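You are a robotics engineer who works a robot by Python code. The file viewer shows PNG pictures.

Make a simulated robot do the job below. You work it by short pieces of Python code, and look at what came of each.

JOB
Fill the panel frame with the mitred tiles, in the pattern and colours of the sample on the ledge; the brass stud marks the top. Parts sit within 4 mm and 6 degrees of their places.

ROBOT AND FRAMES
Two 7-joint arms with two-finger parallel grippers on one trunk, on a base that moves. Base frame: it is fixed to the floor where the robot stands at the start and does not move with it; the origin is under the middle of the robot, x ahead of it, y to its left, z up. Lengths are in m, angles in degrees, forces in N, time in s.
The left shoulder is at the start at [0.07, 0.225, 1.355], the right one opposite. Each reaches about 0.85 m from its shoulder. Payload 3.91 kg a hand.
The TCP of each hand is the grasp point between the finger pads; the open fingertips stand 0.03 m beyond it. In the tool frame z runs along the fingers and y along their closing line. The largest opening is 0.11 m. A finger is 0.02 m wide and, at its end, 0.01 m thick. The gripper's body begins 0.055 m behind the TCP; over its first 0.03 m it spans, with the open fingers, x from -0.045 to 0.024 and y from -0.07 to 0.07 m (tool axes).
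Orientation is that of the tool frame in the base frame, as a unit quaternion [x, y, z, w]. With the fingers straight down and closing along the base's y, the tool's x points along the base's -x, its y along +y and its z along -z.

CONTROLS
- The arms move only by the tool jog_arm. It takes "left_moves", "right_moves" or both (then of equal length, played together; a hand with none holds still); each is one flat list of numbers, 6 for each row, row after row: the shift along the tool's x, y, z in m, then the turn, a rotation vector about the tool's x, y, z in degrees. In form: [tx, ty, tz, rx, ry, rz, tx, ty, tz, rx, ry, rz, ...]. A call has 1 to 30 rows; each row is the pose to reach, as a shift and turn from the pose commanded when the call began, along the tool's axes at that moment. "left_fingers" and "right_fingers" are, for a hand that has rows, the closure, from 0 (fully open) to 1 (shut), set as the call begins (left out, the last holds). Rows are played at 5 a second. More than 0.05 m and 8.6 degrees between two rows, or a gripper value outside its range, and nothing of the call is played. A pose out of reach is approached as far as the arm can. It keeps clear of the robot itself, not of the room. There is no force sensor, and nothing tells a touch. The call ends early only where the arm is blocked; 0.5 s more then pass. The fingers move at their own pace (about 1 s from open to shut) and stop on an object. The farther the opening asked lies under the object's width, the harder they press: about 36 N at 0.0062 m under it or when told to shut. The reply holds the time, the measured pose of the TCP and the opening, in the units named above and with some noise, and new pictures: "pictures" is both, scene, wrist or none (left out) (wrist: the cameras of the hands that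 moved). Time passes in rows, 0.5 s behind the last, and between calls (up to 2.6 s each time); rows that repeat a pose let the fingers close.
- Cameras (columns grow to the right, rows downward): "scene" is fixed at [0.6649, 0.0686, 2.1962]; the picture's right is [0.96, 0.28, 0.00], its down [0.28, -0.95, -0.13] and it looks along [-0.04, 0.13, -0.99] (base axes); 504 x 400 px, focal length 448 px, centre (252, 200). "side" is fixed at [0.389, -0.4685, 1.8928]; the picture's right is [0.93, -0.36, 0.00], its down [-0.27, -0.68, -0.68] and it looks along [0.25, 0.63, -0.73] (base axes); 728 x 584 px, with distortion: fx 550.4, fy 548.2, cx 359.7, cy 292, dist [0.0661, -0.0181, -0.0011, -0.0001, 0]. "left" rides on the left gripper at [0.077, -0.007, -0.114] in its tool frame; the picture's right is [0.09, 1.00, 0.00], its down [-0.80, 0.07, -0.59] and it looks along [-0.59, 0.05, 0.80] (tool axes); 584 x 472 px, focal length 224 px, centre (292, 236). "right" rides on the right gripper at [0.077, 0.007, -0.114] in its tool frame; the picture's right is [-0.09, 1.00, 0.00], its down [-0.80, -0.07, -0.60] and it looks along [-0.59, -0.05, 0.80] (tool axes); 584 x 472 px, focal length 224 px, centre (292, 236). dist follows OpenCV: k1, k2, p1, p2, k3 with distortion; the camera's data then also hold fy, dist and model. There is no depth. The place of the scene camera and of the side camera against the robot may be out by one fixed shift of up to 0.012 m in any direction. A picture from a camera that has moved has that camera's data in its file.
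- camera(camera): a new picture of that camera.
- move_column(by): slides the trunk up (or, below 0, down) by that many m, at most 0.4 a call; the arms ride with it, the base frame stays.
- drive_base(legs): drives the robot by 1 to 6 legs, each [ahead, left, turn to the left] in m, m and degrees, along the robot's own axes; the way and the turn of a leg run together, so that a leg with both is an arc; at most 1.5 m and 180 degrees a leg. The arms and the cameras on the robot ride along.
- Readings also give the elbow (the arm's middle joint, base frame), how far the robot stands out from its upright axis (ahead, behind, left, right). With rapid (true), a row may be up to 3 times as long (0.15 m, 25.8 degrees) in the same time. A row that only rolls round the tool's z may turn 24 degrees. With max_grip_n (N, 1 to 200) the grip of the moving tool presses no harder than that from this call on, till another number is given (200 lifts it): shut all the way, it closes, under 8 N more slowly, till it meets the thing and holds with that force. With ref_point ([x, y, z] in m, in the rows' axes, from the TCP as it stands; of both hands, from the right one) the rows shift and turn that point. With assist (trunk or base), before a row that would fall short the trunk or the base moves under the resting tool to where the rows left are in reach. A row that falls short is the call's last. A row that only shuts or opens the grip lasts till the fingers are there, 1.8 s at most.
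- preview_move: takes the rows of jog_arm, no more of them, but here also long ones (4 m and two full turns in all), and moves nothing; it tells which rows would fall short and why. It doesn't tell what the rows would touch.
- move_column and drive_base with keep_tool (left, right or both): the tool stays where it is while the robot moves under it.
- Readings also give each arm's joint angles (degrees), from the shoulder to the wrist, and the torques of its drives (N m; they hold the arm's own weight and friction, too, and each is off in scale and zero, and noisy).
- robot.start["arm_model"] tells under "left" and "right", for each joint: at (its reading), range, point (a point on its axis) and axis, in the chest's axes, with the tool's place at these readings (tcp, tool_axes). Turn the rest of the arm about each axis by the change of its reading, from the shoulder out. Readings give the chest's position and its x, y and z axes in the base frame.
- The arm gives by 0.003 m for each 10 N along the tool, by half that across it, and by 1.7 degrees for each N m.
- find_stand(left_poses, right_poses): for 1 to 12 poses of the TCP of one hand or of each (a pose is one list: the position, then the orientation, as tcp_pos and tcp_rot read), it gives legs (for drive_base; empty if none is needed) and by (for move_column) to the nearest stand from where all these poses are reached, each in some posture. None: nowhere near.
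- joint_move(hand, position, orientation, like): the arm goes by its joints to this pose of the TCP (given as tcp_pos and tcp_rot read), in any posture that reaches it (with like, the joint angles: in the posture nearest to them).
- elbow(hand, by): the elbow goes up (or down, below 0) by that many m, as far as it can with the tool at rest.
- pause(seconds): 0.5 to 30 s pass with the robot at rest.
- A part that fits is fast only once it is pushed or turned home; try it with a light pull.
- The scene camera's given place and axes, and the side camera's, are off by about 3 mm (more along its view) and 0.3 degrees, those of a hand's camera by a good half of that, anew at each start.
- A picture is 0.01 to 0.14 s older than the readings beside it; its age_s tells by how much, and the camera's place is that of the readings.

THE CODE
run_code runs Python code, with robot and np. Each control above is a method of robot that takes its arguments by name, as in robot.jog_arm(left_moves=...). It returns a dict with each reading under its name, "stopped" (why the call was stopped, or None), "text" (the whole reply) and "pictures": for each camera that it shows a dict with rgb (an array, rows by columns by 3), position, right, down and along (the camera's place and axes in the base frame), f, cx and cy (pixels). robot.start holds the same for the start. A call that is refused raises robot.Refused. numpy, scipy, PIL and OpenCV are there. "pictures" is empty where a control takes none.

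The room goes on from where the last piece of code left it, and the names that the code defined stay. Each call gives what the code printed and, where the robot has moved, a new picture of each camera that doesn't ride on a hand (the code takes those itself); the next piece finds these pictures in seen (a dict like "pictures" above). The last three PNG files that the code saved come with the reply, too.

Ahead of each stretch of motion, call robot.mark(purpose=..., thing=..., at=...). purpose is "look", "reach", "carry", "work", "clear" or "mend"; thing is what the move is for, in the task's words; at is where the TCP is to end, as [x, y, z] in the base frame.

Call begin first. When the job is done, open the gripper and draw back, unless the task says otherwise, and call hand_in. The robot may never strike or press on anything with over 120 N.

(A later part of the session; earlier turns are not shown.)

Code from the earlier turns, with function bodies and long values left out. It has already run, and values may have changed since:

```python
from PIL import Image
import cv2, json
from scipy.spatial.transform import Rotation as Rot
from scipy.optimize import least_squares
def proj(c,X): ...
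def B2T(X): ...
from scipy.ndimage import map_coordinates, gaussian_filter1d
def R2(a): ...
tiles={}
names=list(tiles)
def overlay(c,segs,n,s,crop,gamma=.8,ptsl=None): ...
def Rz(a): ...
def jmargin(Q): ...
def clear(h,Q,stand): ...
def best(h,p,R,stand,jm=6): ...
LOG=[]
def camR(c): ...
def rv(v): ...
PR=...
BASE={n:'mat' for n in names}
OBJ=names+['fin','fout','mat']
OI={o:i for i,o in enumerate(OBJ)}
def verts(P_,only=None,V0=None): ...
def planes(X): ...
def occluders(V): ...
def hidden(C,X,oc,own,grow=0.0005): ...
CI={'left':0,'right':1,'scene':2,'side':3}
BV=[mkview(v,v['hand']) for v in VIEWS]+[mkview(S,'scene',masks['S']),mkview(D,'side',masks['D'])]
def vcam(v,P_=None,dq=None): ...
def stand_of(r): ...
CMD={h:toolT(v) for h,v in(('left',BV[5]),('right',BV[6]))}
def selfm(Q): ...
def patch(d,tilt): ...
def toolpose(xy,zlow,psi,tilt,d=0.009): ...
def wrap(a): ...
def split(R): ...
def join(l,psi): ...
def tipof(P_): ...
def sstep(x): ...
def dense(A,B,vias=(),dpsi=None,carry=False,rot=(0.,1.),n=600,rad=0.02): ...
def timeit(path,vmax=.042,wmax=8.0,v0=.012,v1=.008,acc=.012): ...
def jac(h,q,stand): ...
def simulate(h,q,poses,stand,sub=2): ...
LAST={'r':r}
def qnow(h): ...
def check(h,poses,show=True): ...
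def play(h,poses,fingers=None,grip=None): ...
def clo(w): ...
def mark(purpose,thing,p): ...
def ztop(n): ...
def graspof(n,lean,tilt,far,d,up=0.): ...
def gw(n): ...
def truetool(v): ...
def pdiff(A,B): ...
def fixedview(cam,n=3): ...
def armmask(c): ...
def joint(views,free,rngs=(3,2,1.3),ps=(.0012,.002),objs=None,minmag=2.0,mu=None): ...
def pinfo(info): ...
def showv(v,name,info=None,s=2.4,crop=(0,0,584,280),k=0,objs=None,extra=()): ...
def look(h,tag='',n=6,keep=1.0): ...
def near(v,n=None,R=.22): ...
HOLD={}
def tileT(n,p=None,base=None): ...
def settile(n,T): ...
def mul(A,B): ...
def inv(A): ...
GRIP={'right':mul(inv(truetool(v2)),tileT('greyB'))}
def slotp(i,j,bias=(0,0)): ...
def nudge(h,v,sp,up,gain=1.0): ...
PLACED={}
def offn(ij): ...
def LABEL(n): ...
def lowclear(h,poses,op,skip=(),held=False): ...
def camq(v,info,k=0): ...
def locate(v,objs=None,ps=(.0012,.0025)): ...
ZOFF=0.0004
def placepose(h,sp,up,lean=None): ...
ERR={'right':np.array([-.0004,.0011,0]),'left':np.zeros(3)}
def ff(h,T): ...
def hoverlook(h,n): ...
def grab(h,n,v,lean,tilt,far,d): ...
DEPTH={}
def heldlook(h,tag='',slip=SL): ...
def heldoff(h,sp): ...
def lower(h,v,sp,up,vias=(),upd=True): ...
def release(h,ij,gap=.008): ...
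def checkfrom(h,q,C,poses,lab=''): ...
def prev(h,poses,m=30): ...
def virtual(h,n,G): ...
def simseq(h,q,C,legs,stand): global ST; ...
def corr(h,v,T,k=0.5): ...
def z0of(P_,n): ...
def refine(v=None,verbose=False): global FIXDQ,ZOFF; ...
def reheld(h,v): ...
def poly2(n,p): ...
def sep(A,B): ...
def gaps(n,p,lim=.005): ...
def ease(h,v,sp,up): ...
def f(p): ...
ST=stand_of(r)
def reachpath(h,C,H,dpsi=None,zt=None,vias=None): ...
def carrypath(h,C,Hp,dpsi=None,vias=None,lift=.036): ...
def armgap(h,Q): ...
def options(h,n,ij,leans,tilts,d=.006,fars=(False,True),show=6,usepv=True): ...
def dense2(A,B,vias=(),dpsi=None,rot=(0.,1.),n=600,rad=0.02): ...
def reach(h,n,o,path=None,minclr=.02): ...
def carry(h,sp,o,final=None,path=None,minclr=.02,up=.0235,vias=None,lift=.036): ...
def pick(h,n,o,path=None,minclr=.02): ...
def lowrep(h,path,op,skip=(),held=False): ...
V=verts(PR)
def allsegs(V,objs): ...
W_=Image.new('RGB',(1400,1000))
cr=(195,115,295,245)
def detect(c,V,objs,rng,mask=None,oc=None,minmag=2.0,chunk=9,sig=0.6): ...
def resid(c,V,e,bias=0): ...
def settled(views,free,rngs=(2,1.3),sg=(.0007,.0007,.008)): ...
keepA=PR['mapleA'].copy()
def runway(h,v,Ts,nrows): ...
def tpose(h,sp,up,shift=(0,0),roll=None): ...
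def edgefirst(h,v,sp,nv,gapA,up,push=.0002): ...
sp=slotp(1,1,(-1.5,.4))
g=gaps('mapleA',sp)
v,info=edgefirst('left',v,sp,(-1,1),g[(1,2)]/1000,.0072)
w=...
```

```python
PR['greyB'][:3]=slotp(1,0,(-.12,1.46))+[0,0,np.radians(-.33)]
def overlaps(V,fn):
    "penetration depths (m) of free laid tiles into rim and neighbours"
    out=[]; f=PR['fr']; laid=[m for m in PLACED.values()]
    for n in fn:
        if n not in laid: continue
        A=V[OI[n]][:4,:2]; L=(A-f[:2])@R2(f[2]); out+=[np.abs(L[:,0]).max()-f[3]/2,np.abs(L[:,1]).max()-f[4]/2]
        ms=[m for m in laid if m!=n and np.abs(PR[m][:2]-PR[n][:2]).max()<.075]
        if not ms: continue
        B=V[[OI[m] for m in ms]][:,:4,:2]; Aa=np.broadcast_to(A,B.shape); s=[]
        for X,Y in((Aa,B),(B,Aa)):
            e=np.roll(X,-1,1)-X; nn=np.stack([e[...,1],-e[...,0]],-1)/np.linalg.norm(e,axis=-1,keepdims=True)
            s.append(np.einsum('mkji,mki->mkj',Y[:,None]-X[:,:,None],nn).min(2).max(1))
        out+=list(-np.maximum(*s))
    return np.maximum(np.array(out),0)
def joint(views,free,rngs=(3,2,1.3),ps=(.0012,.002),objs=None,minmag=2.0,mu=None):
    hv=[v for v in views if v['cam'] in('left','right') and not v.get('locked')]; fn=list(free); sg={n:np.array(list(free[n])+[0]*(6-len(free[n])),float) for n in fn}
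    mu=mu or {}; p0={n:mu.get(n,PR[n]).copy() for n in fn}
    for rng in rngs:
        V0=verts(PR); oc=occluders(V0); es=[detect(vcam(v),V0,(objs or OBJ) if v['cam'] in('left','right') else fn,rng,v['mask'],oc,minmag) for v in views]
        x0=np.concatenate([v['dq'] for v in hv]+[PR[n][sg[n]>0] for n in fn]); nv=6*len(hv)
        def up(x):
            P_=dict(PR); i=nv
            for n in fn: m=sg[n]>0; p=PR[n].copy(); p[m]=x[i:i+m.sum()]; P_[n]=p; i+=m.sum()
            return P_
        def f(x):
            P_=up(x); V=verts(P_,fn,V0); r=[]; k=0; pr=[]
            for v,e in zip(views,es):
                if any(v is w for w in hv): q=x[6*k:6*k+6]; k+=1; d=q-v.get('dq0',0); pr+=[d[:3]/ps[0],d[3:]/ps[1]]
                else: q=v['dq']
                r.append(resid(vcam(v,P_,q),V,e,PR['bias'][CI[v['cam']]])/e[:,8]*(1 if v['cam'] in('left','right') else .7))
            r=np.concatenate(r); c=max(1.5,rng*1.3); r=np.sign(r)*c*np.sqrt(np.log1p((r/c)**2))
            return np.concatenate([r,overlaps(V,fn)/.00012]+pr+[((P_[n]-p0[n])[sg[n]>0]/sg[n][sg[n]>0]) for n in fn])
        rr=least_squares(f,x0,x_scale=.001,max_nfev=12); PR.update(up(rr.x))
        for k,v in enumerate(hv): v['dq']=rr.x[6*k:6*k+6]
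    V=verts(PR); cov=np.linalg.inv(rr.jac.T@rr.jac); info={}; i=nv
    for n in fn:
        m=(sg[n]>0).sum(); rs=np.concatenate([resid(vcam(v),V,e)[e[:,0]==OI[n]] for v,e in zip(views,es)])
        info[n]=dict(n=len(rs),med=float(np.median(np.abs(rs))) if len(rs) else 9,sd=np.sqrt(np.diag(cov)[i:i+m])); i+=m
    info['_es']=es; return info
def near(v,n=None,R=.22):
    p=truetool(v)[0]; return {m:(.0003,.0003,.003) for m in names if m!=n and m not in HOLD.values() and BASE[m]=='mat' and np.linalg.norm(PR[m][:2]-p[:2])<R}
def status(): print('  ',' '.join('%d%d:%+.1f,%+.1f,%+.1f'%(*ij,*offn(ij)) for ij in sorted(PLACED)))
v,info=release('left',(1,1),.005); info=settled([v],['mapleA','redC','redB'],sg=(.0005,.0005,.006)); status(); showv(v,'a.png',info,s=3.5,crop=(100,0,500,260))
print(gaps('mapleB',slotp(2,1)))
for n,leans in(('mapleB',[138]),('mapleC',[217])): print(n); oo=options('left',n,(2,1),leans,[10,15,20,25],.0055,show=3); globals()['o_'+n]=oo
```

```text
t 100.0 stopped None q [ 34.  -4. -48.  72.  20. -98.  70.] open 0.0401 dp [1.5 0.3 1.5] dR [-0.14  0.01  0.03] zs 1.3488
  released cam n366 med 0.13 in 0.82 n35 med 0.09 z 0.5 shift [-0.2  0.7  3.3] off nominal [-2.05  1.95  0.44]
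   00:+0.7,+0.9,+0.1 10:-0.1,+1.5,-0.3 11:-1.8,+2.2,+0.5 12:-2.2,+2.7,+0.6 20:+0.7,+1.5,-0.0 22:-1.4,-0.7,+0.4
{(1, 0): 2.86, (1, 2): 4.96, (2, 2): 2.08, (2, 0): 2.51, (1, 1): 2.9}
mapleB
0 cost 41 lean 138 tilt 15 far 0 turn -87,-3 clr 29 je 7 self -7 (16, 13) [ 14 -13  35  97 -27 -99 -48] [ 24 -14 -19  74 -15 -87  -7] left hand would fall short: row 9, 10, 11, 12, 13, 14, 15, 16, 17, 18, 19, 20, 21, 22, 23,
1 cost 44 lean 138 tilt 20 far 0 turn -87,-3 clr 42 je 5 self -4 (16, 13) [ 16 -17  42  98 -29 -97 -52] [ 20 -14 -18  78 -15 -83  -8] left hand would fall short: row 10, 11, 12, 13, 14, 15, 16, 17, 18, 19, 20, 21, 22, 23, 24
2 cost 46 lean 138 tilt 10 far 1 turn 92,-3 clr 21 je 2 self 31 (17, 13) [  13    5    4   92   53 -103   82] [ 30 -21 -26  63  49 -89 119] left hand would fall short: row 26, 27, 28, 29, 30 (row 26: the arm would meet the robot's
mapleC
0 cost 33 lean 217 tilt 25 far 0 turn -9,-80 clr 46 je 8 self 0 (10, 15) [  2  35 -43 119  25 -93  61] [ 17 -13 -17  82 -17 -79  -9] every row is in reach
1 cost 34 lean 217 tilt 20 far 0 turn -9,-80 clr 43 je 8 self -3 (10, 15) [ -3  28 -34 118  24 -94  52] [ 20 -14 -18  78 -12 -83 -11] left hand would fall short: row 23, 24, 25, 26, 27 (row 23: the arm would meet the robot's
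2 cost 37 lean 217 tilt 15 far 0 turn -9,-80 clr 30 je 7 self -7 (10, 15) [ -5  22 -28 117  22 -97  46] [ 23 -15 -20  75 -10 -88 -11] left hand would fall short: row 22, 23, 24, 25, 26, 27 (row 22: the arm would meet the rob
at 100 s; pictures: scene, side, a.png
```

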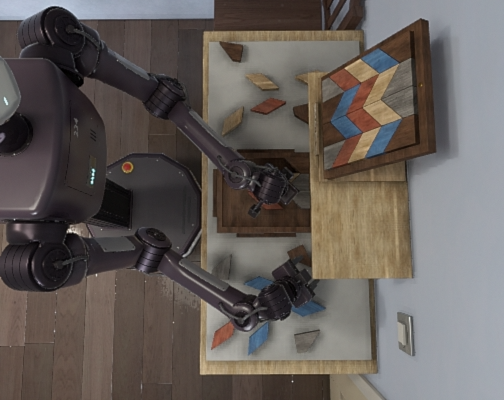

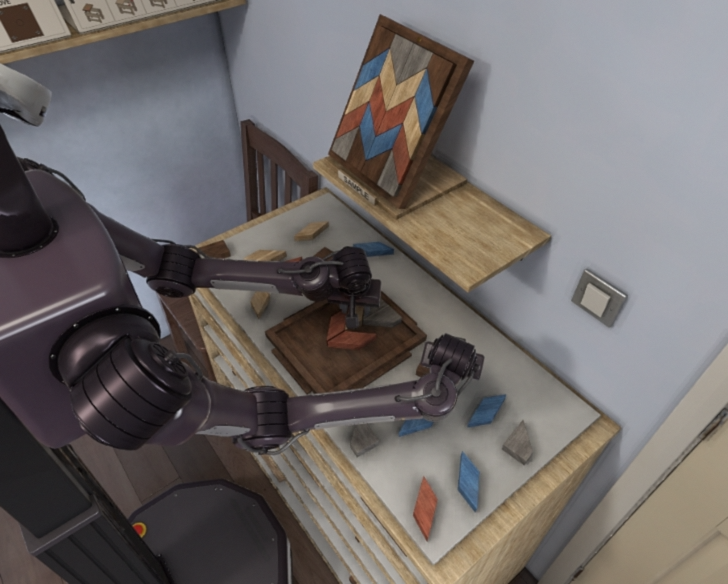

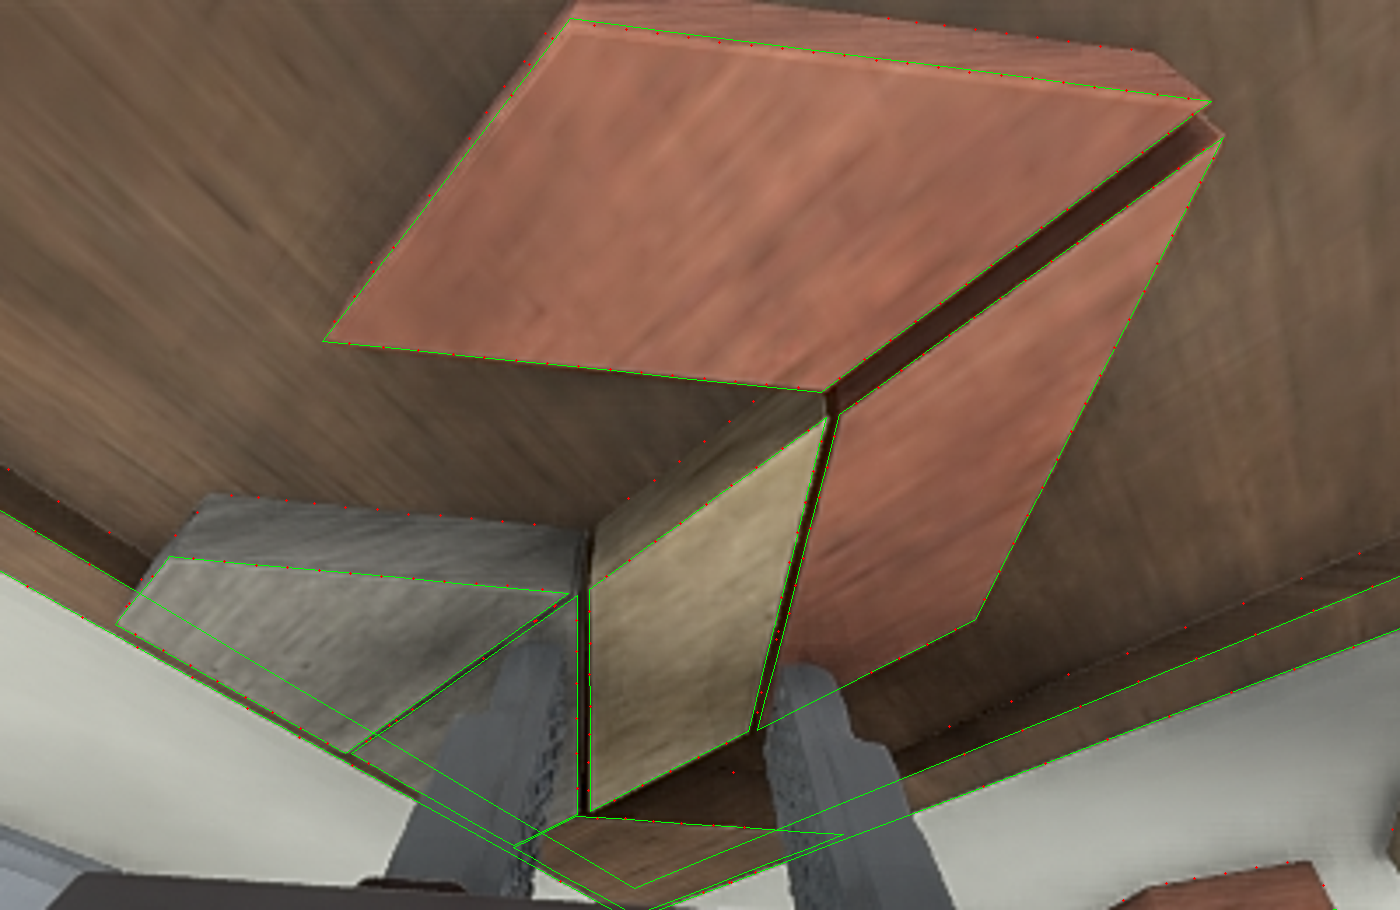

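```python
o_blueA=options('left','blueA',(1,3),[150],[32,36,40],.0065,show=6)
```

```text
0 cost 83 lean 150 tilt 40 far 0 turn -75,74 clr 5 je 2 self 3 (14, 14) [ 39   4   2  47 -32 -46  -1] [  43    7  -88   87   32 -111   91] every row is in reach
1 cost 94 lean 150 tilt 36 far 0 turn -75,74 clr 0 je 2 self 6 (14, 14) [ 42   3   2  44 -31 -50  -2] [  42    8  -87   87   40 -111   82] every row is in reach
2 cost 100 lean 150 tilt 32 far 0 turn -75,74 clr -6 je 3 self 5 (14, 14) [ 45   3   2  41 -29 -54  -3] [  38    8  -80   89   34 -109   82] every row is in reach
at 100 s; pictures: scene, side
```

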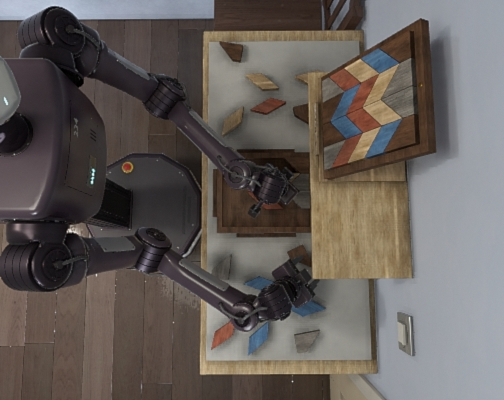

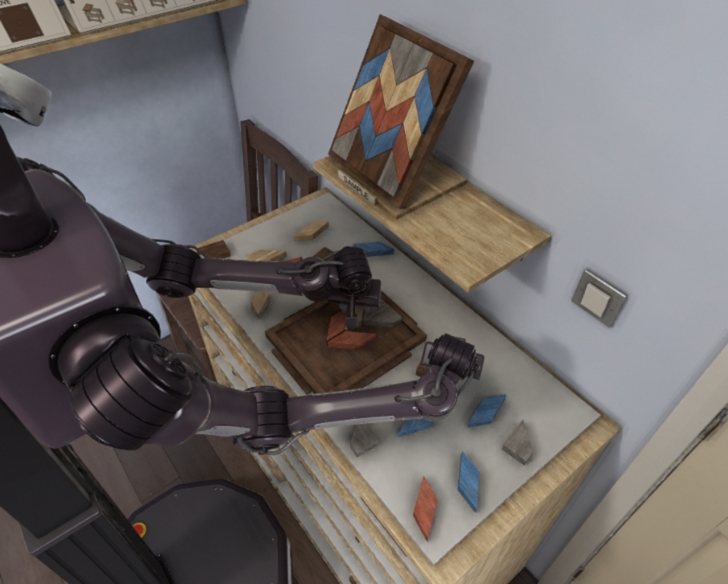

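```python
o=dict(o_blueA[1]); o['tilt']=37; oB=o
H=graspof('blueA',150,o['tilt'],False,o['d'],up=o['d']+.011); a=tipof(CMD['left']); b=tipof(H)
path=dense(CMD['left'],ff('left',H),[np.r_[a[:2],.952],[.80,.24,.945],b+[-.04,.005,.003]],dpsi=o['dp'],rot=(.02,.13),rad=.012)
Q,c,ok=check('left',timeit(path)); print(np.round(c*1000))
v,info=reach('left','blueA',o,path); showv(v,'a.png',info)
H=graspof('brownD',295,34,False,.0065,up=.0175); G=graspof('brownD',295,34,False,.0065)
pathD=dense2(CMD['right'],ff('right',H),[],rot=(0,0)); Q,c,ok=check('right',timeit(pathD)+[G]); print(np.round(c*1000)); lowrep('right',pathD,.065)
```

```text
left 17 rows; sim end [ 40.  -0.   8.  49. -28. -55.  -9.] err 0.0001 clr min 33 end 35 jm 15 self 3 | every row is in reach
[45. 41. 42. 45. 48. 52. 56. 60. 64. 68. 70. 65. 47. 36. 33. 35. 35.]
left 17 rows; sim end [ 40.  -0.   8.  49. -28. -55.  -9.] err 0.0001 clr min 33 end 35 jm 15 self 3 | every row is in reach
  low gap 11.0 mm to blueA at 100%
  arm gap 0.107 at grasp 34.1 mm to rim2
  t 104.5 stopped None q [ 40.   1.   6.  51. -31. -55.  -4.] open 0.0549 dp [-0.4  0.2  3.6] dR [ 0.1  -0.26 -0.21] zs 1.3496
  hover cam n60 med 0.10 in 0.75 cam n59 med 0.14 in 0.68 blueA n39 med 0.18 moved [-0.1  0.2  2.2] true-cmd (array([-1.41, -0.61,  3.56]), array([-0.14, -0.04, -0.05]))
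right 15 rows; sim end [ 58.   7.  36.  12. -50. -95. -85.] err 0.0001 clr min 22 end 38 jm 3 self -6 | every row is in reach
[68. 68. 66. 63. 59. 55. 50. 45. 40. 35. 30. 26. 24. 23. 38.]
  low gap 11.0 mm to brownD at 100%
at 104 s; pictures: scene, side, a.png
```

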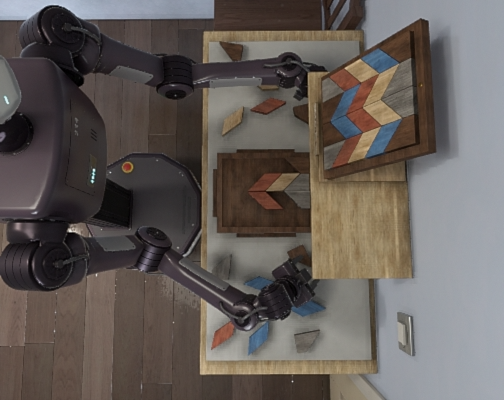

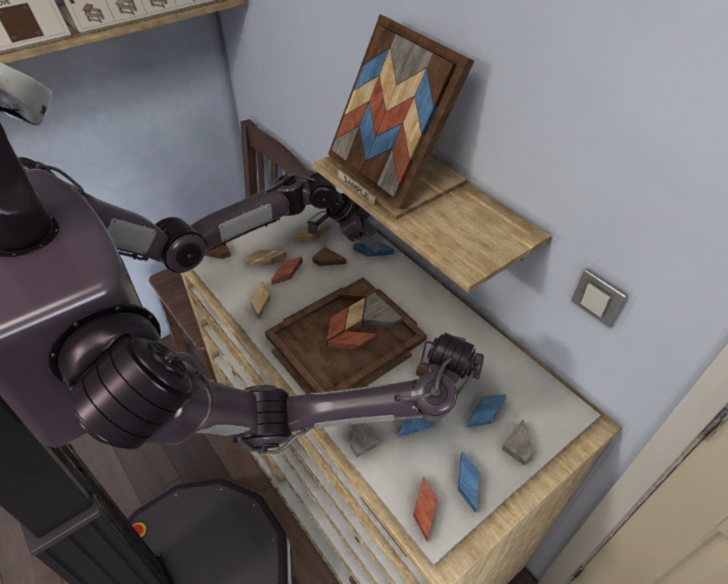

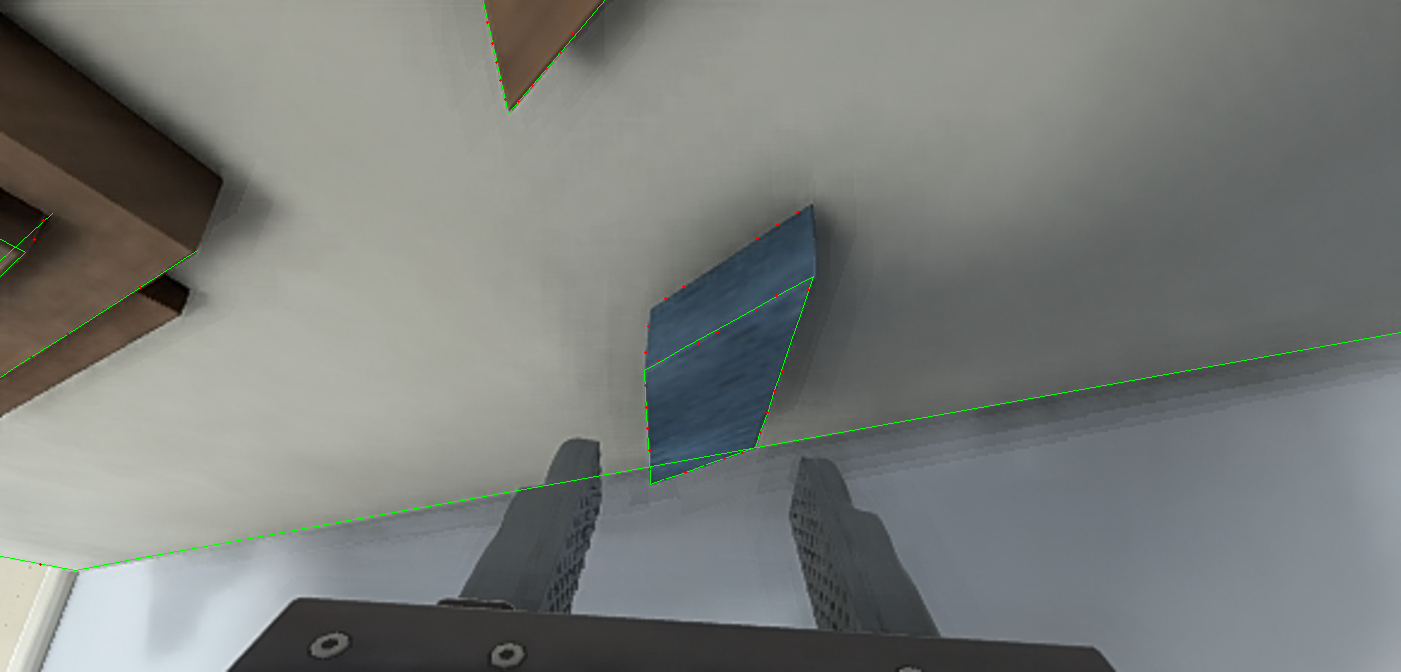

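```python
poses=timeit(pathD); mark('reach','brown end tile',H[0])
r=play('right',poses[:9]); print(clear('right',qnow('right'),ST))
Q,c,ok=check('right',poses[9:]+[G]); print(np.round(c*1000),np.round(Q))
if ok and c.min()>.018:
    r=play('right',poses[9:]); print(clear('right',qnow('right'),ST)); v,info,good=hoverlook('right','brownD'); showv(v,'a.png',info)
```

```text
t 107.4 stopped None q [  51.   -2.   56.   37.  -69. -105.  -55.] open 0.0649 dp [-0.5  3.1  0.1] dR [-0.16  0.13 -0.1 ] zs 1.3498
0.033325029182919304
right 6 rows; sim end [ 57.   6.  37.  15. -49. -96. -86.] err 0.0001 clr min 22 end 38 jm 12 self 20 | every row is in reach
[34. 29. 26. 24. 23. 38.] [[  53.    2.   50.   29.  -65. -103.  -63.]
 [  55.    4.   46.   23.  -61. -102.  -69.]
 [  57.    5.   44.   20.  -58. -101.  -75.]
 [  58.    5.   42.   18.  -56. -101.  -78.]
 [  58.    5.   41.   17.  -55. -100.  -80.]
 [  57.    6.   37.   15.  -49.  -96.  -86.]]
  t 109.4 stopped None q [  58.    5.   42.   18.  -58. -102.  -77.] open 0.0649 dp [-0.6  2.9 -1.5] dR [-0.2   0.14  0.09] zs 1.3479
0.019310440869296855
  hover cam n192 med 0.22 in 0.71 cam n190 med 0.20 in 0.72 brownD n46 med 0.20 moved [0.1 0.2 1.6] true-cmd (array([-0.31,  2.21, -1.38]), array([-0.09,  0.11,  0.07]))
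at 109 s; pictures: scene, side, a.png
```

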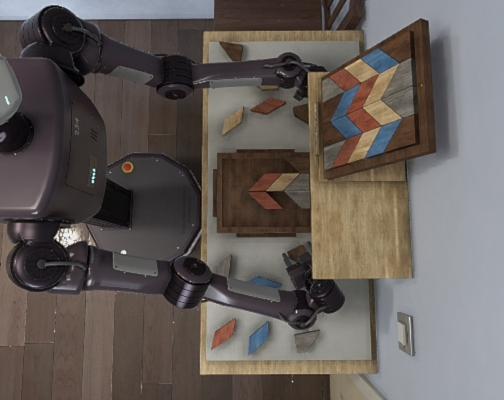

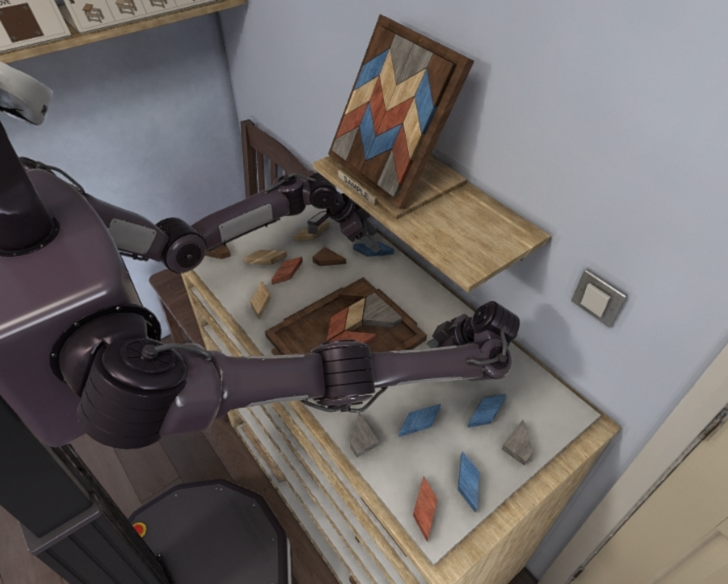

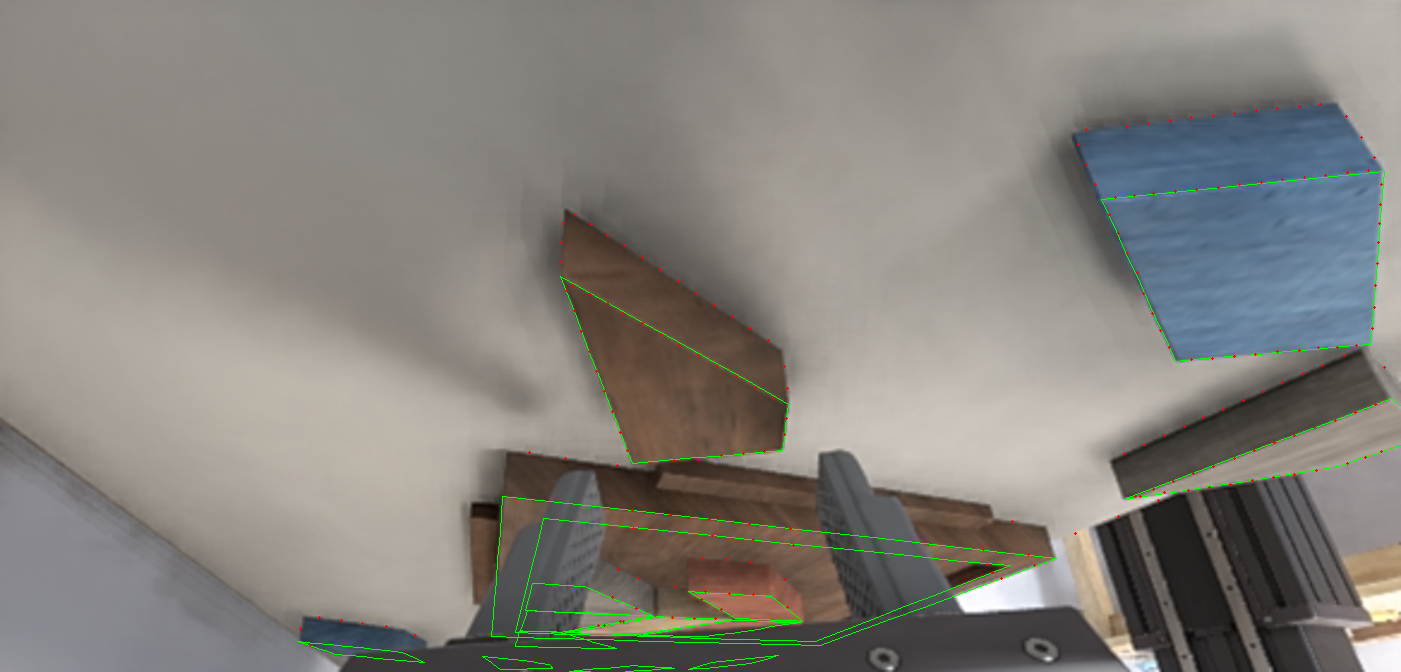

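```python
v,info=grab('right','brownD',v,295,34,False,.006)
sp=slotp(3,0,(-.3,-.4)); print(gaps('brownD',slotp(3,0)))
ERR['right']=np.array([-.0003,.0012,-.0005])
Hp=placepose('right',sp,.0235); a=tipof(CMD['right']); b=tipof(Hp)
path=dense(CMD['right'],ff('right',Hp),[a+[0,-.001,.012],a+[0.012,-.012,.032],b+[-.003,-.035,.003]],carry=True,rot=(.008,.045),rad=.008); poses=timeit(path); Q,c,ok=check('right',poses); print(np.round(c*1000)); print(np.round(Q[::2])); lowrep('right',path[30:],.049,('brownD',),True)
```

```text
t 110.5 stopped None q [ 57.   6.  39.  16. -53. -98. -82.] open 0.0649 dp [-1.1  2.4 -1.8] dR [-0.29  0.25  0.06] zs 1.3479
  at cam n151 med 0.23 in 0.70 n45 med 0.23 moved [-0.1 -0.3  0.6] true-G (array([-0.3 ,  0.44,  0.02]), array([-0.08,  0.15,  0.02]))
  t 111.8 stopped None q [ 57.   6.  39.  16. -53. -98. -83.] open 0.0487 dp [-1.2  2.2 -1.7] dR [0.33 0.2  0.14] zs 1.3479
  closed brownD n41 med0.23 sd[0.11 0.14 2.37 0.11 2.34 2.48] in tool [ 9.8  0.1 33.9] depth 6.1
{'top': 1.25, 'right': 0.99, (2, 0): 2.51}
right 20 rows; sim end [ 19.   6. -27.  88.   5. -72.  22.] err 0.0000 clr min 28 end 61 jm 7 self -6 | every row is in reach
[30. 29. 30. 31. 31. 32. 34. 39. 43. 47. 49. 53. 59. 64. 67. 68. 67. 63. 62. 62.]
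[[  58.    6.   40.   16.  -53.  -99.  -82.]
 [  55.    3.   48.   25.  -65. -102.  -64.]
 [  51.   -3.   57.   39.  -75. -105.  -47.]
 [  46.  -10.   58.   54.  -76. -102.  -35.]
 [  37.  -14.   48.   68.  -72.  -91.  -23.]
 [  26.  -13.   32.   80.  -59.  -81.  -13.]
 [  16.   -8.   15.   89.  -40.  -73.   -2.]
 [  12.   -0.   -2.   93.  -19.  -71.    9.]
 [  15.    7.  -18.   92.   -0.  -72.   19.]
 [  19.    6.  -25.   89.    4.  -72.   22.]]
  low gap 4.4 mm to greyA at 100%
at 112 s; pictures: scene, side
```

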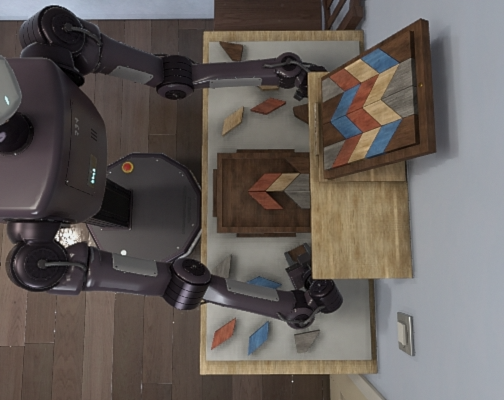

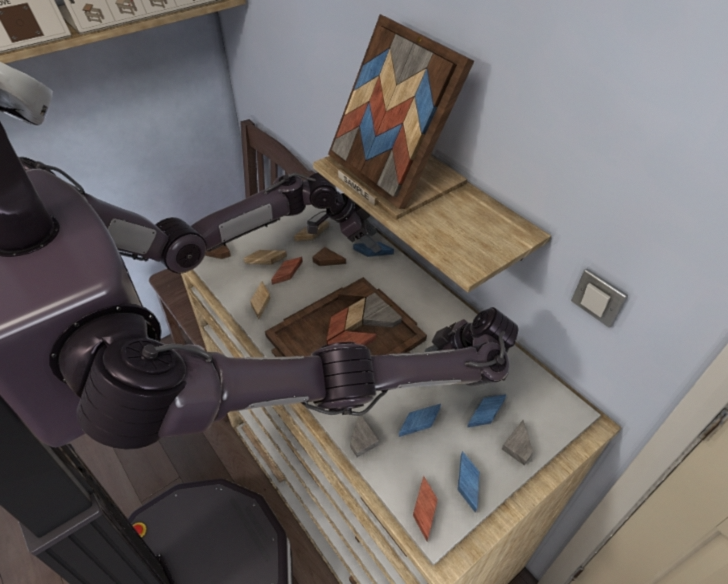

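```python
sp=slotp(3,0,(-.2,.7))
v,info=carry('right',slotp(3,0,(-.3,-.4)),dict(g=180,ep=None),path=path)
info2=settled([v],['greyA','redB','mapleA'],sg=(.0003,.0003,.003)); reheld('right',v); status(); print(gaps('brownD',sp))
v,info=lower('right',v,sp,DEPTH['right']+.003,vias=[(-.3,-.6,20.5),(-.3,-.3,13)]); print(gaps('brownD',PR['brownD'])); showv(v,'a.png',info)
```

```text
right 20 rows; sim end [ 19.   6. -27.  88.   5. -72.  22.] err 0.0000 clr min 28 end 61 jm 7 self -6 | every row is in reach
  low gap 4.4 mm to greyA at 100%
  arm gap 0.161 every row is in reach
  t 117.3 stopped None q [ 20.   8. -28.  89.   0. -73.  28.] open 0.0484 dp [ 0.2  1.2 -0.7] dR [-0.24  0.36 -0.03] zs 1.3483
  held cam n259 med 0.20 in 0.75 | n39 med 0.16 slip [ 0.   0.  -1.5 -0.3 -1.3  1.5] true-cmd [-0.52  1.64 -0.71]
  off [-0.37  0.31 -0.01 22.9  -0.38  0.41] {'top': 1.91, 'right': 0.9, (2, 0): 2.6}
   00:+0.7,+0.9,+0.1 10:-0.1,+1.5,-0.3 11:-1.9,+2.4,+0.6 12:-2.2,+2.7,+0.6 20:+0.7,+1.4,+0.0 22:-1.5,-0.7,+0.5
{'top': 1.45, 'right': 1.69, (2, 0): 1.72}
  t 118.4 stopped None q [ 19.   8. -28.  87.   1. -70.  28.] open 0.0484 dp [-0.6  2.4 -1.5] dR [-0.1   0.24  0.02] zs 1.3483
  held cam n252 med 0.24 in 0.75 | n40 med 0.13 slip [-0.1 -0.2  0.3  0.   1.6  0.6] true-cmd [-1.46  2.37 -0.84]
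  off [-1.06  0.86 -0.01  8.91  0.22 -0.01]
{'top': 2.5, 'right': 2.56, (2, 0): 0.85}
at 118 s; pictures: scene, side, a.png
```

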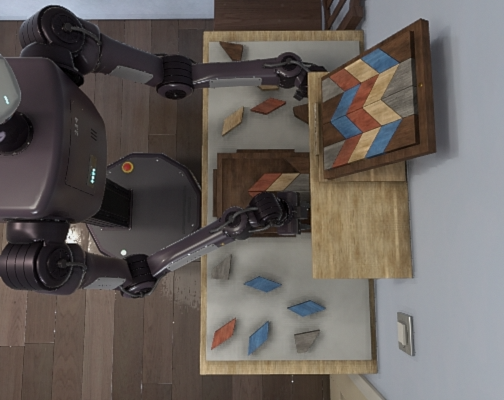

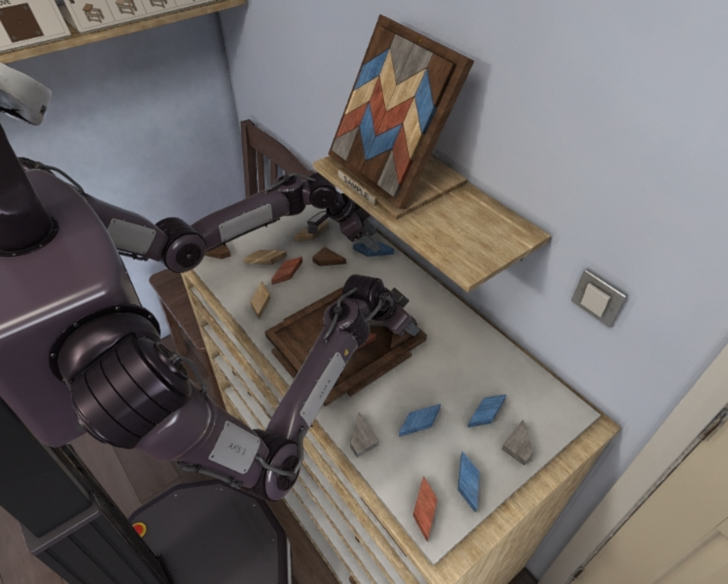

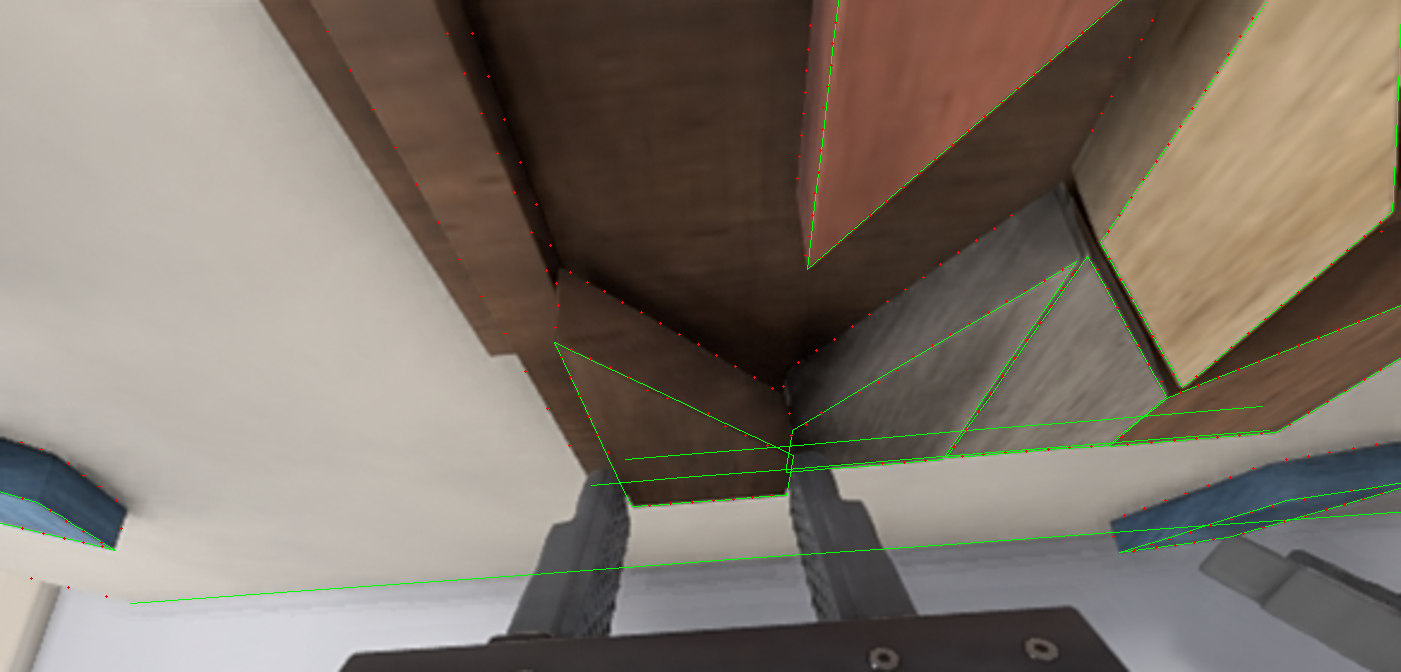

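```python
v,info=release('right',(3,0),.005); info=settled([v],['brownD','greyA'],sg=(.0005,.0005,.005)); status(); showv(v,'a.png',info)
def feas(h,xy,zl,lean,tilt,stand):
    o=[]
    for ps,tl in((lean,tilt),(lean+180,-tilt)):
        b=best(h,*toolpose(xy,zl,np.radians(ps),np.radians(tl)),stand,3); s='--'
        if b is not None:
            Q,c=b; m=(Q[:,5]<-15)&(Q[:,1]<90)&(Q[:,2]*(1 if h=='left' else 1)>-100)&(Q[:,3]>20)&(selfm(Q)>0)&(Q[:,1]>-5+np.maximum(0,Q[:,3]-70)*.35-np.maximum(0,Q[:,0]-15)*.5)
            if m.any(): s='%d'%np.minimum(c[m]*1000,jmargin(Q[m])*4).max()
        o.append(s)
    return '|'.join(o)
todo=[('left','mapleB',138),('left','mapleC',217),('left','mapleD',194),('left','redA',210),('left','brownA',170),('left','brownB',104),('right','blueB',199),('right','blueC',160),('right','blueD',220),('right','redD',213),('right','greyD',263),('right','greyC',190),
 ('left',(2,1),135),('right',(3,1),225),('right',(0,1),135),('right',(2,3),135),('left',(0,2),135),('left',(3,2),225),('left',(1,4),180),('left',(2,4),180),('left',(3,3),225),('right',(0,3),135),('right',(0,4),180),('right',(3,4),180)]
for h,x,lean in todo:
    xy,zl=(PR[x],.925) if isinstance(x,str) else(slotp(*x),.945)
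    print('%5s %7s'%(h,x),' || '.join(' '.join('%7s'%feas(h,xy,zl,lean,t,np.r_[ST[:3],z]) for t in(0,10,20)) for z in(1.40,1.44)))
```

```text
t 119.4 stopped None q [ 19.   8. -29.  87.   1. -70.  28.] open 0.0544 dp [-0.5  2.1 -1.5] dR [-0.08 -0.13  0.16] zs 1.3483
  released cam n290 med 0.23 in 0.73 n41 med 0.21 z -0.1 shift [ -0.2  -1.3 -20.5] off nominal [-1.45  0.23 -1.19]
   00:+0.7,+0.9,+0.1 10:-0.1,+1.5,-0.3 11:-1.9,+2.4,+0.6 12:-2.2,+2.7,+0.6 20:+0.3,+1.8,+0.0 22:-1.5,-0.7,+0.5 30:-1.6,+0.2,-1.3
 left  mapleB   65|65   73|73   96|96 ||   94|90   96|93   96|96
 left  mapleC   --|53   85|85   96|96 ||   22|72   99|99   96|96
 left  mapleD   58|48   68|68   68|68 ||   --|--   62|62   68|68
 left    redA   50|51   81|81   96|84 ||   55|55   81|81   96|84
 left  brownA   59|59   99|99   96|96 ||   85|85   99|99   96|96
 left  brownB     4|2   25|22   48|47 ||     2|2   21|18   50|47
right   blueB   46|46   69|69   93|93 ||   42|41   74|74   96|94
right   blueC   54|55   96|90   96|93 ||   73|73   99|90   96|93
right   blueD   71|71   80|80   84|84 ||   99|99   99|99   96|96
right    redD   55|55   80|80   91|91 ||   82|82   99|99   96|96
right   greyD   73|73   65|65   37|36 ||   93|93   99|99   69|38
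right   greyC   99|99   99|99   96|96 ||   98|97   99|99   96|96
 left  (2, 1)   -8|-9   12|12   37|36 ||   -6|-9   14|12   40|36
right  (3, 1)     6|6   14|12   37|37 ||     6|6   21|21   41|36
right  (0, 1)   -8|-8   17|17   42|42 ||   -7|-7   15|15   39|39
right  (2, 3)   29|40   60|60   62|62 ||   13|48   85|85   86|86
 left  (0, 2)   51|51   51|51   79|70 ||   33|33   57|57   84|70
 left  (3, 2)   23|23   22|22   35|35 ||   24|24   28|28   31|31
 left  (1, 4)   19|19   13|76 105|105 ||   42|41 102|102 116|116
 left  (2, 4)   22|23   --|29 100|100 ||   33|33   34|40 116|116
 left  (3, 3)   19|19   16|17   51|51 ||   37|41   35|35   49|49
right  (0, 3)   22|23   61|61   61|61 ||   37|42   66|66   81|81
right  (0, 4)   22|28   12|23 101|101 ||   37|37   37|44 116|116
right  (3, 4)   28|28   38|47 116|116 ||   52|55 110|110 116|116
at 119 s; pictures: scene, side, a.png
```

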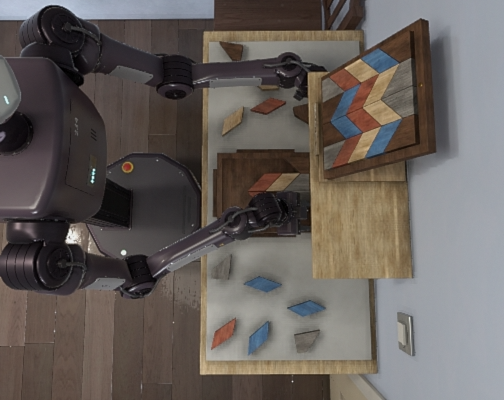

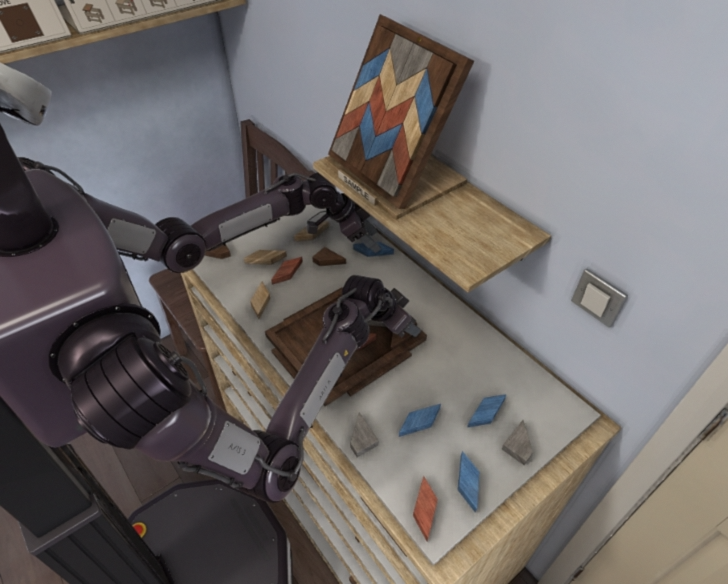

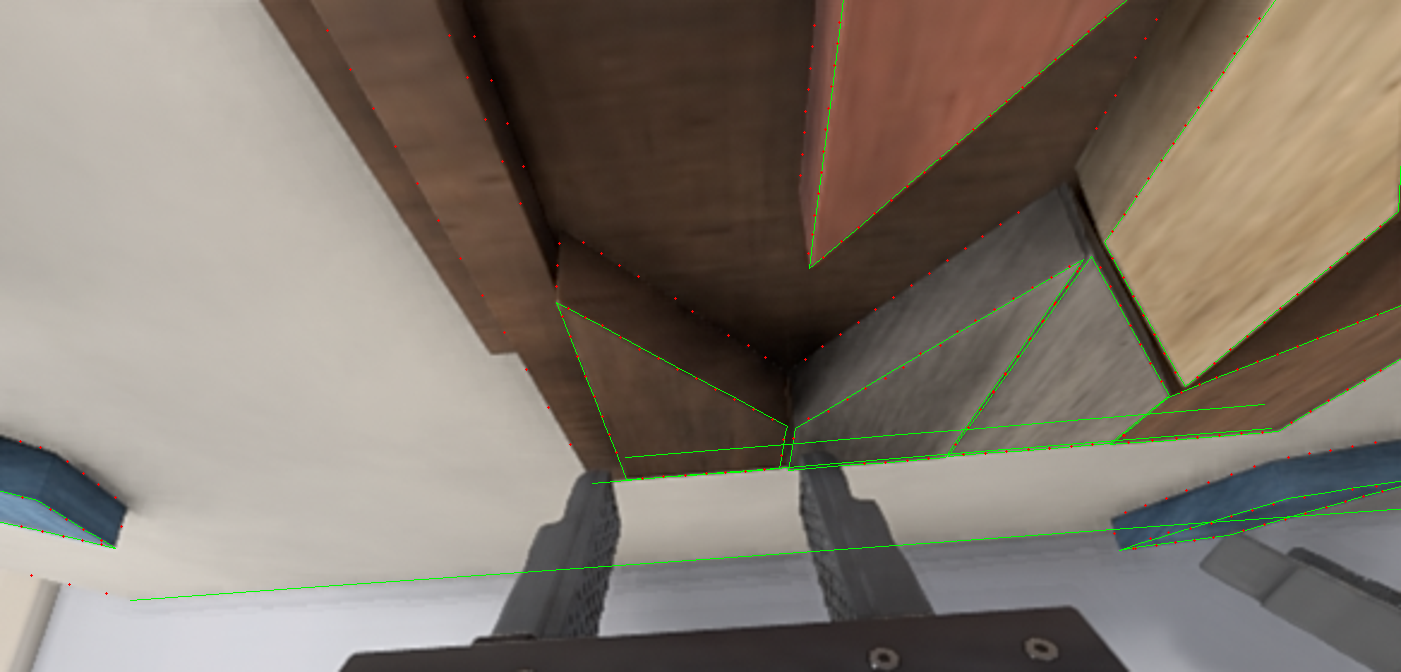

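```python
oBB=dict(lean=199,tilt=20,far=False,dp=None,d=.0055,g=225,ep=None)
v,info=reach('right','blueB',oBB)
v,info,good=hoverlook('left','blueA'); assert good
v,info=grab('left','blueA',v,150,37,False,.0065); showv(v,'a.png',info)
info=joint([fixedview('scene'),fixedview('side')],{},rngs=(1,)) if False else None
sp=slotp(1,3,(-4.5,3.0)); print(gaps('blueA',sp,.008))
Hp=placepose('left',sp,.0235,225); a=tipof(CMD['left']); b=tipof(Hp)
pathA=dense(CMD['left'],ff('left',Hp),[a+[-.003,0,.016],[.87,.265,a[2]+.030],[.76,.20,a[2]+.036],b+[.012,.012,.004]],carry=True,rot=(.12,.005),rad=.008)
k=[i for i,P_ in enumerate(pathA) if tipof(P_)[0]<.76][0]; p1=timeit(pathA[:k+1]); Q,c,ok=check('left',p1); print(np.round(c*1000)); lowrep('left',pathA[20:],.035,('blueA',),True)
```

```text
right 10 rows; sim end [ 30.   4.  28.  70. -39. -83.  -7.] err 0.0001 clr min 35 end 75 jm 23 self 8 | every row is in reach
  low gap 11.0 mm to blueB at 100%
  arm gap 0.164 at grasp 26.6 mm to greyC
  t 122.5 stopped None q [ 30.   3.  28.  72. -39. -84.  -7.] open 0.0544 dp [-0.2  3.2 -0.9] dR [ 0.44 -0.   -0.13] zs 1.3479
  hover cam n199 med 0.25 in 0.74 cam n200 med 0.13 in 0.87 blueB n36 med 0.11 moved [-0.5 -0.4 -5.4] true-cmd (array([-1.07,  2.47, -0.8 ]), array([ 0.31,  0.31, -0.12]))
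  hover cam n60 med 0.11 in 0.68 cam n59 med 0.10 in 0.69 blueA n41 med 0.13 moved [ 0.3 -0.3 -0.7] true-cmd (array([-1.06, -1.69,  3.16]), array([-0.04, -0.19, -0.11]))
  t 124.5 stopped None q [ 40.   2.   5.  47. -29. -52.  -5.] open 0.0549 dp [0.1 0.9 2.5] dR [0.13 0.19 0.15] zs 1.3479
  at cam n64 med 0.16 in 0.69 n38 med 0.15 moved [ 0.4 -0.4  0.1] true-G (array([ 0.04,  0.48, -0.56]), array([0.03, 0.19, 0.07]))
  t 126.4 stopped None q [ 40.   2.   5.  47. -29. -52.  -5.] open 0.0338 dp [0.6 0.8 2.5] dR [0.22 0.04 0.08] zs 1.3479
  closed blueA n31 med0.20 sd[0.16 0.14 2.92 0.11 2.6  2.37] in tool [ 9.4  0.1 33.1] depth 7.1
{(1, 2): 2.69, (2, 2): 6.61}
left 10 rows; sim end [  8.  12. -26. 102.   3. -70.  23.] err 0.0001 clr min 35 end 93 jm 20 self 22 | every row is in reach
[44. 36. 36. 45. 61. 81. 88. 93. 93. 93.]
  low gap 4.4 mm to redC at 100%
at 126 s; pictures: scene, side, a.png
```

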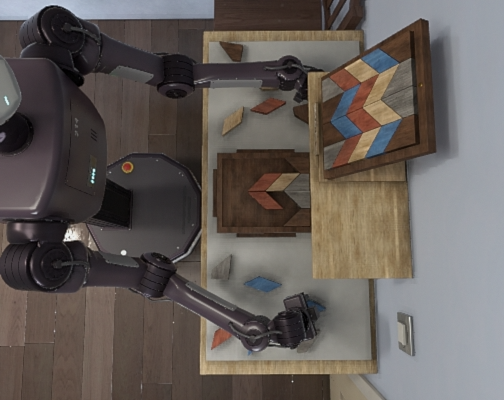

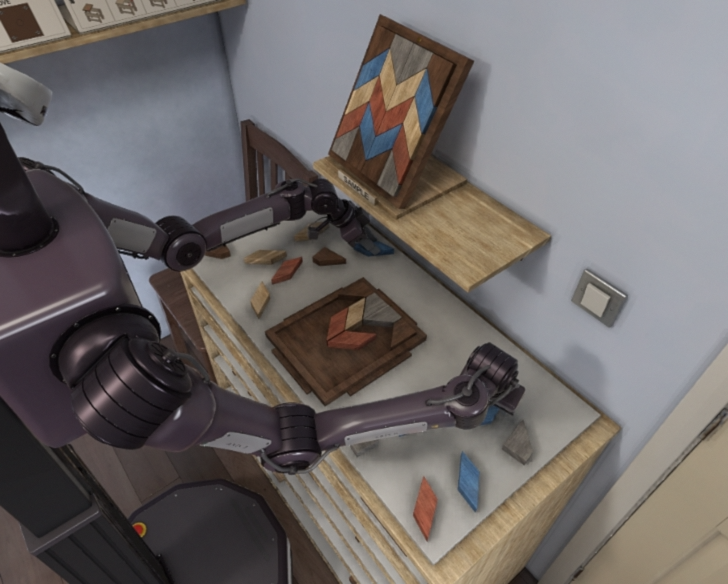

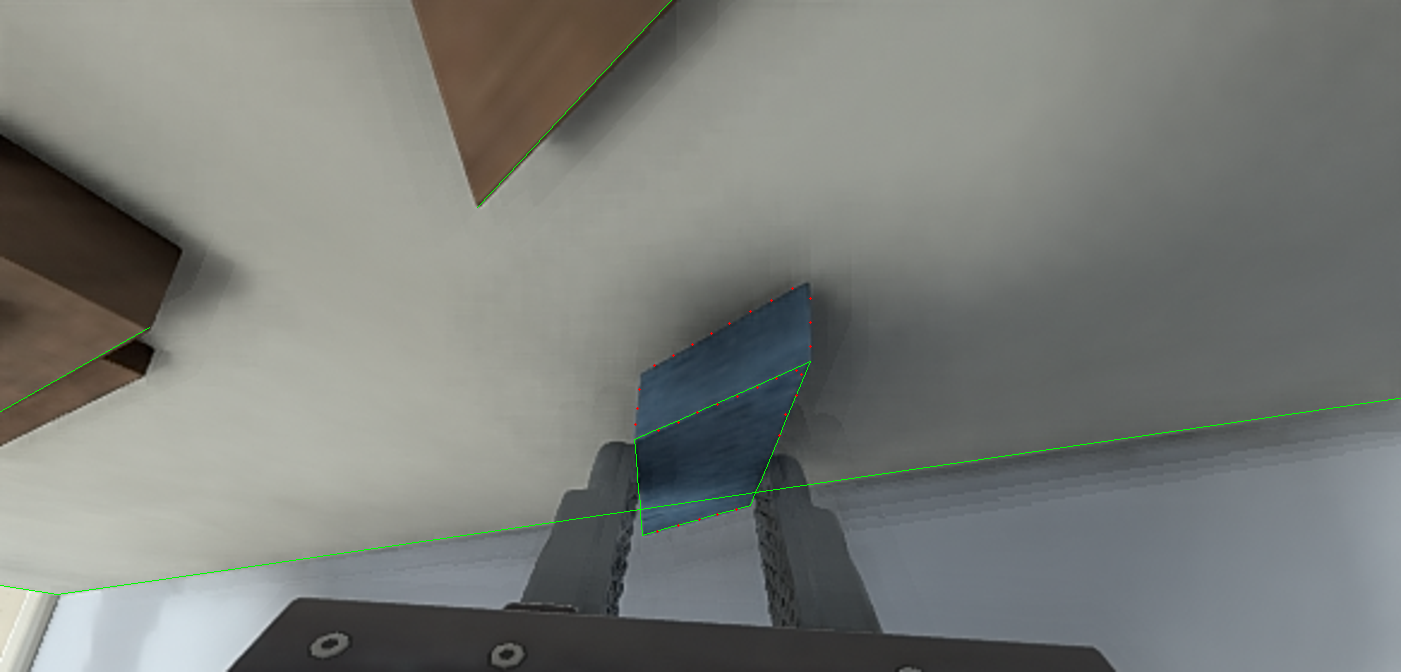

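```python
mark('carry','blue tile',placepose('left',slotp(1,3),.009,225)[0])
r=play('left',p1)
r=robot.move_column(by=float(1.43-r['chest position'][2]),keep_tool='both'); LAST['r']=r; LOG.append(r); ST=stand_of(r); print(r['stopped'],ST,r['left_joint angles'],r['right_joint angles'],[B2T(r[h+'_tcp_pos'])-CMD[h][0] for h in('left','right')])
v,info=heldlook('left','mid carry'); print(pdiff(truetool(v),CMD['left']))
v,info=carry('left',sp,dict(g=225,ep=None),final=slotp(1,3),path=pathA[k:])
info2=settled([v],['redC','redB','mapleA'],sg=(.0003,.0003,.003)); reheld('left',v); status(); showv(v,'a.png',info)
```

```text
t 129.3 stopped None q [  8.  12. -26. 103.   2. -71.  24.] open 0.034 dp [2.5 0.7 3.7] dR [ 0.27  0.02 -0.06] zs 1.3473
None [ 0.1828  0.0936 -0.0099  1.4321] [7.0, 12.9, -29.7, 91.6, 5.5, -58.4, 24.2] [27.2, 8.7, 20.5, 58.9, -32.5, -68.8, -8.5] [array([ 0.0019, -0.0006,  0.0033]), array([ 0.0001,  0.0027, -0.0019])]
  held cam n351 med 0.18 in 0.84 | n31 med 0.10 slip [-0.1 -0.3  0.2  0.2 -2.8  5.1] true-cmd [ 0.95 -0.46  2.66]
(array([ 0.95, -0.46,  2.66]), array([ 0.16, -0.01, -0.12]))
left 10 rows; sim end [  40.   -2.  -99.   66.   80. -106.   52.] err 0.0001 clr min 92 end 92 jm 3 self 0 | every row is in reach
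  low gap 4.4 mm to redC at 100%
  arm gap 0.116 every row is in reach
  t 133.4 stopped None q [  40.    1.  -96.   72.   68. -105.   62.] open 0.034 dp [-0.4  1.2  4.2] dR [ 0.17  0.13 -0.23] zs 1.4326
  held cam n277 med 0.16 in 0.80 | n31 med 0.11 slip [-0.2 -0.4 -1.2  0.2 -7.4 -0.4] true-cmd [0.02 0.04 3.23]
  off [ 0.11 -0.09 -0.27 25.28 -0.18 -0.09] {(1, 2): 2.31}
   00:+0.7,+0.9,+0.1 10:-0.1,+1.5,-0.3 11:-1.9,+2.3,+0.7 12:-2.5,+2.6,+0.7 20:+0.3,+1.8,+0.0 22:-1.3,-0.7,+0.5 30:-1.6,+0.2,-1.3
at 133 s; pictures: scene, side, a.png
```

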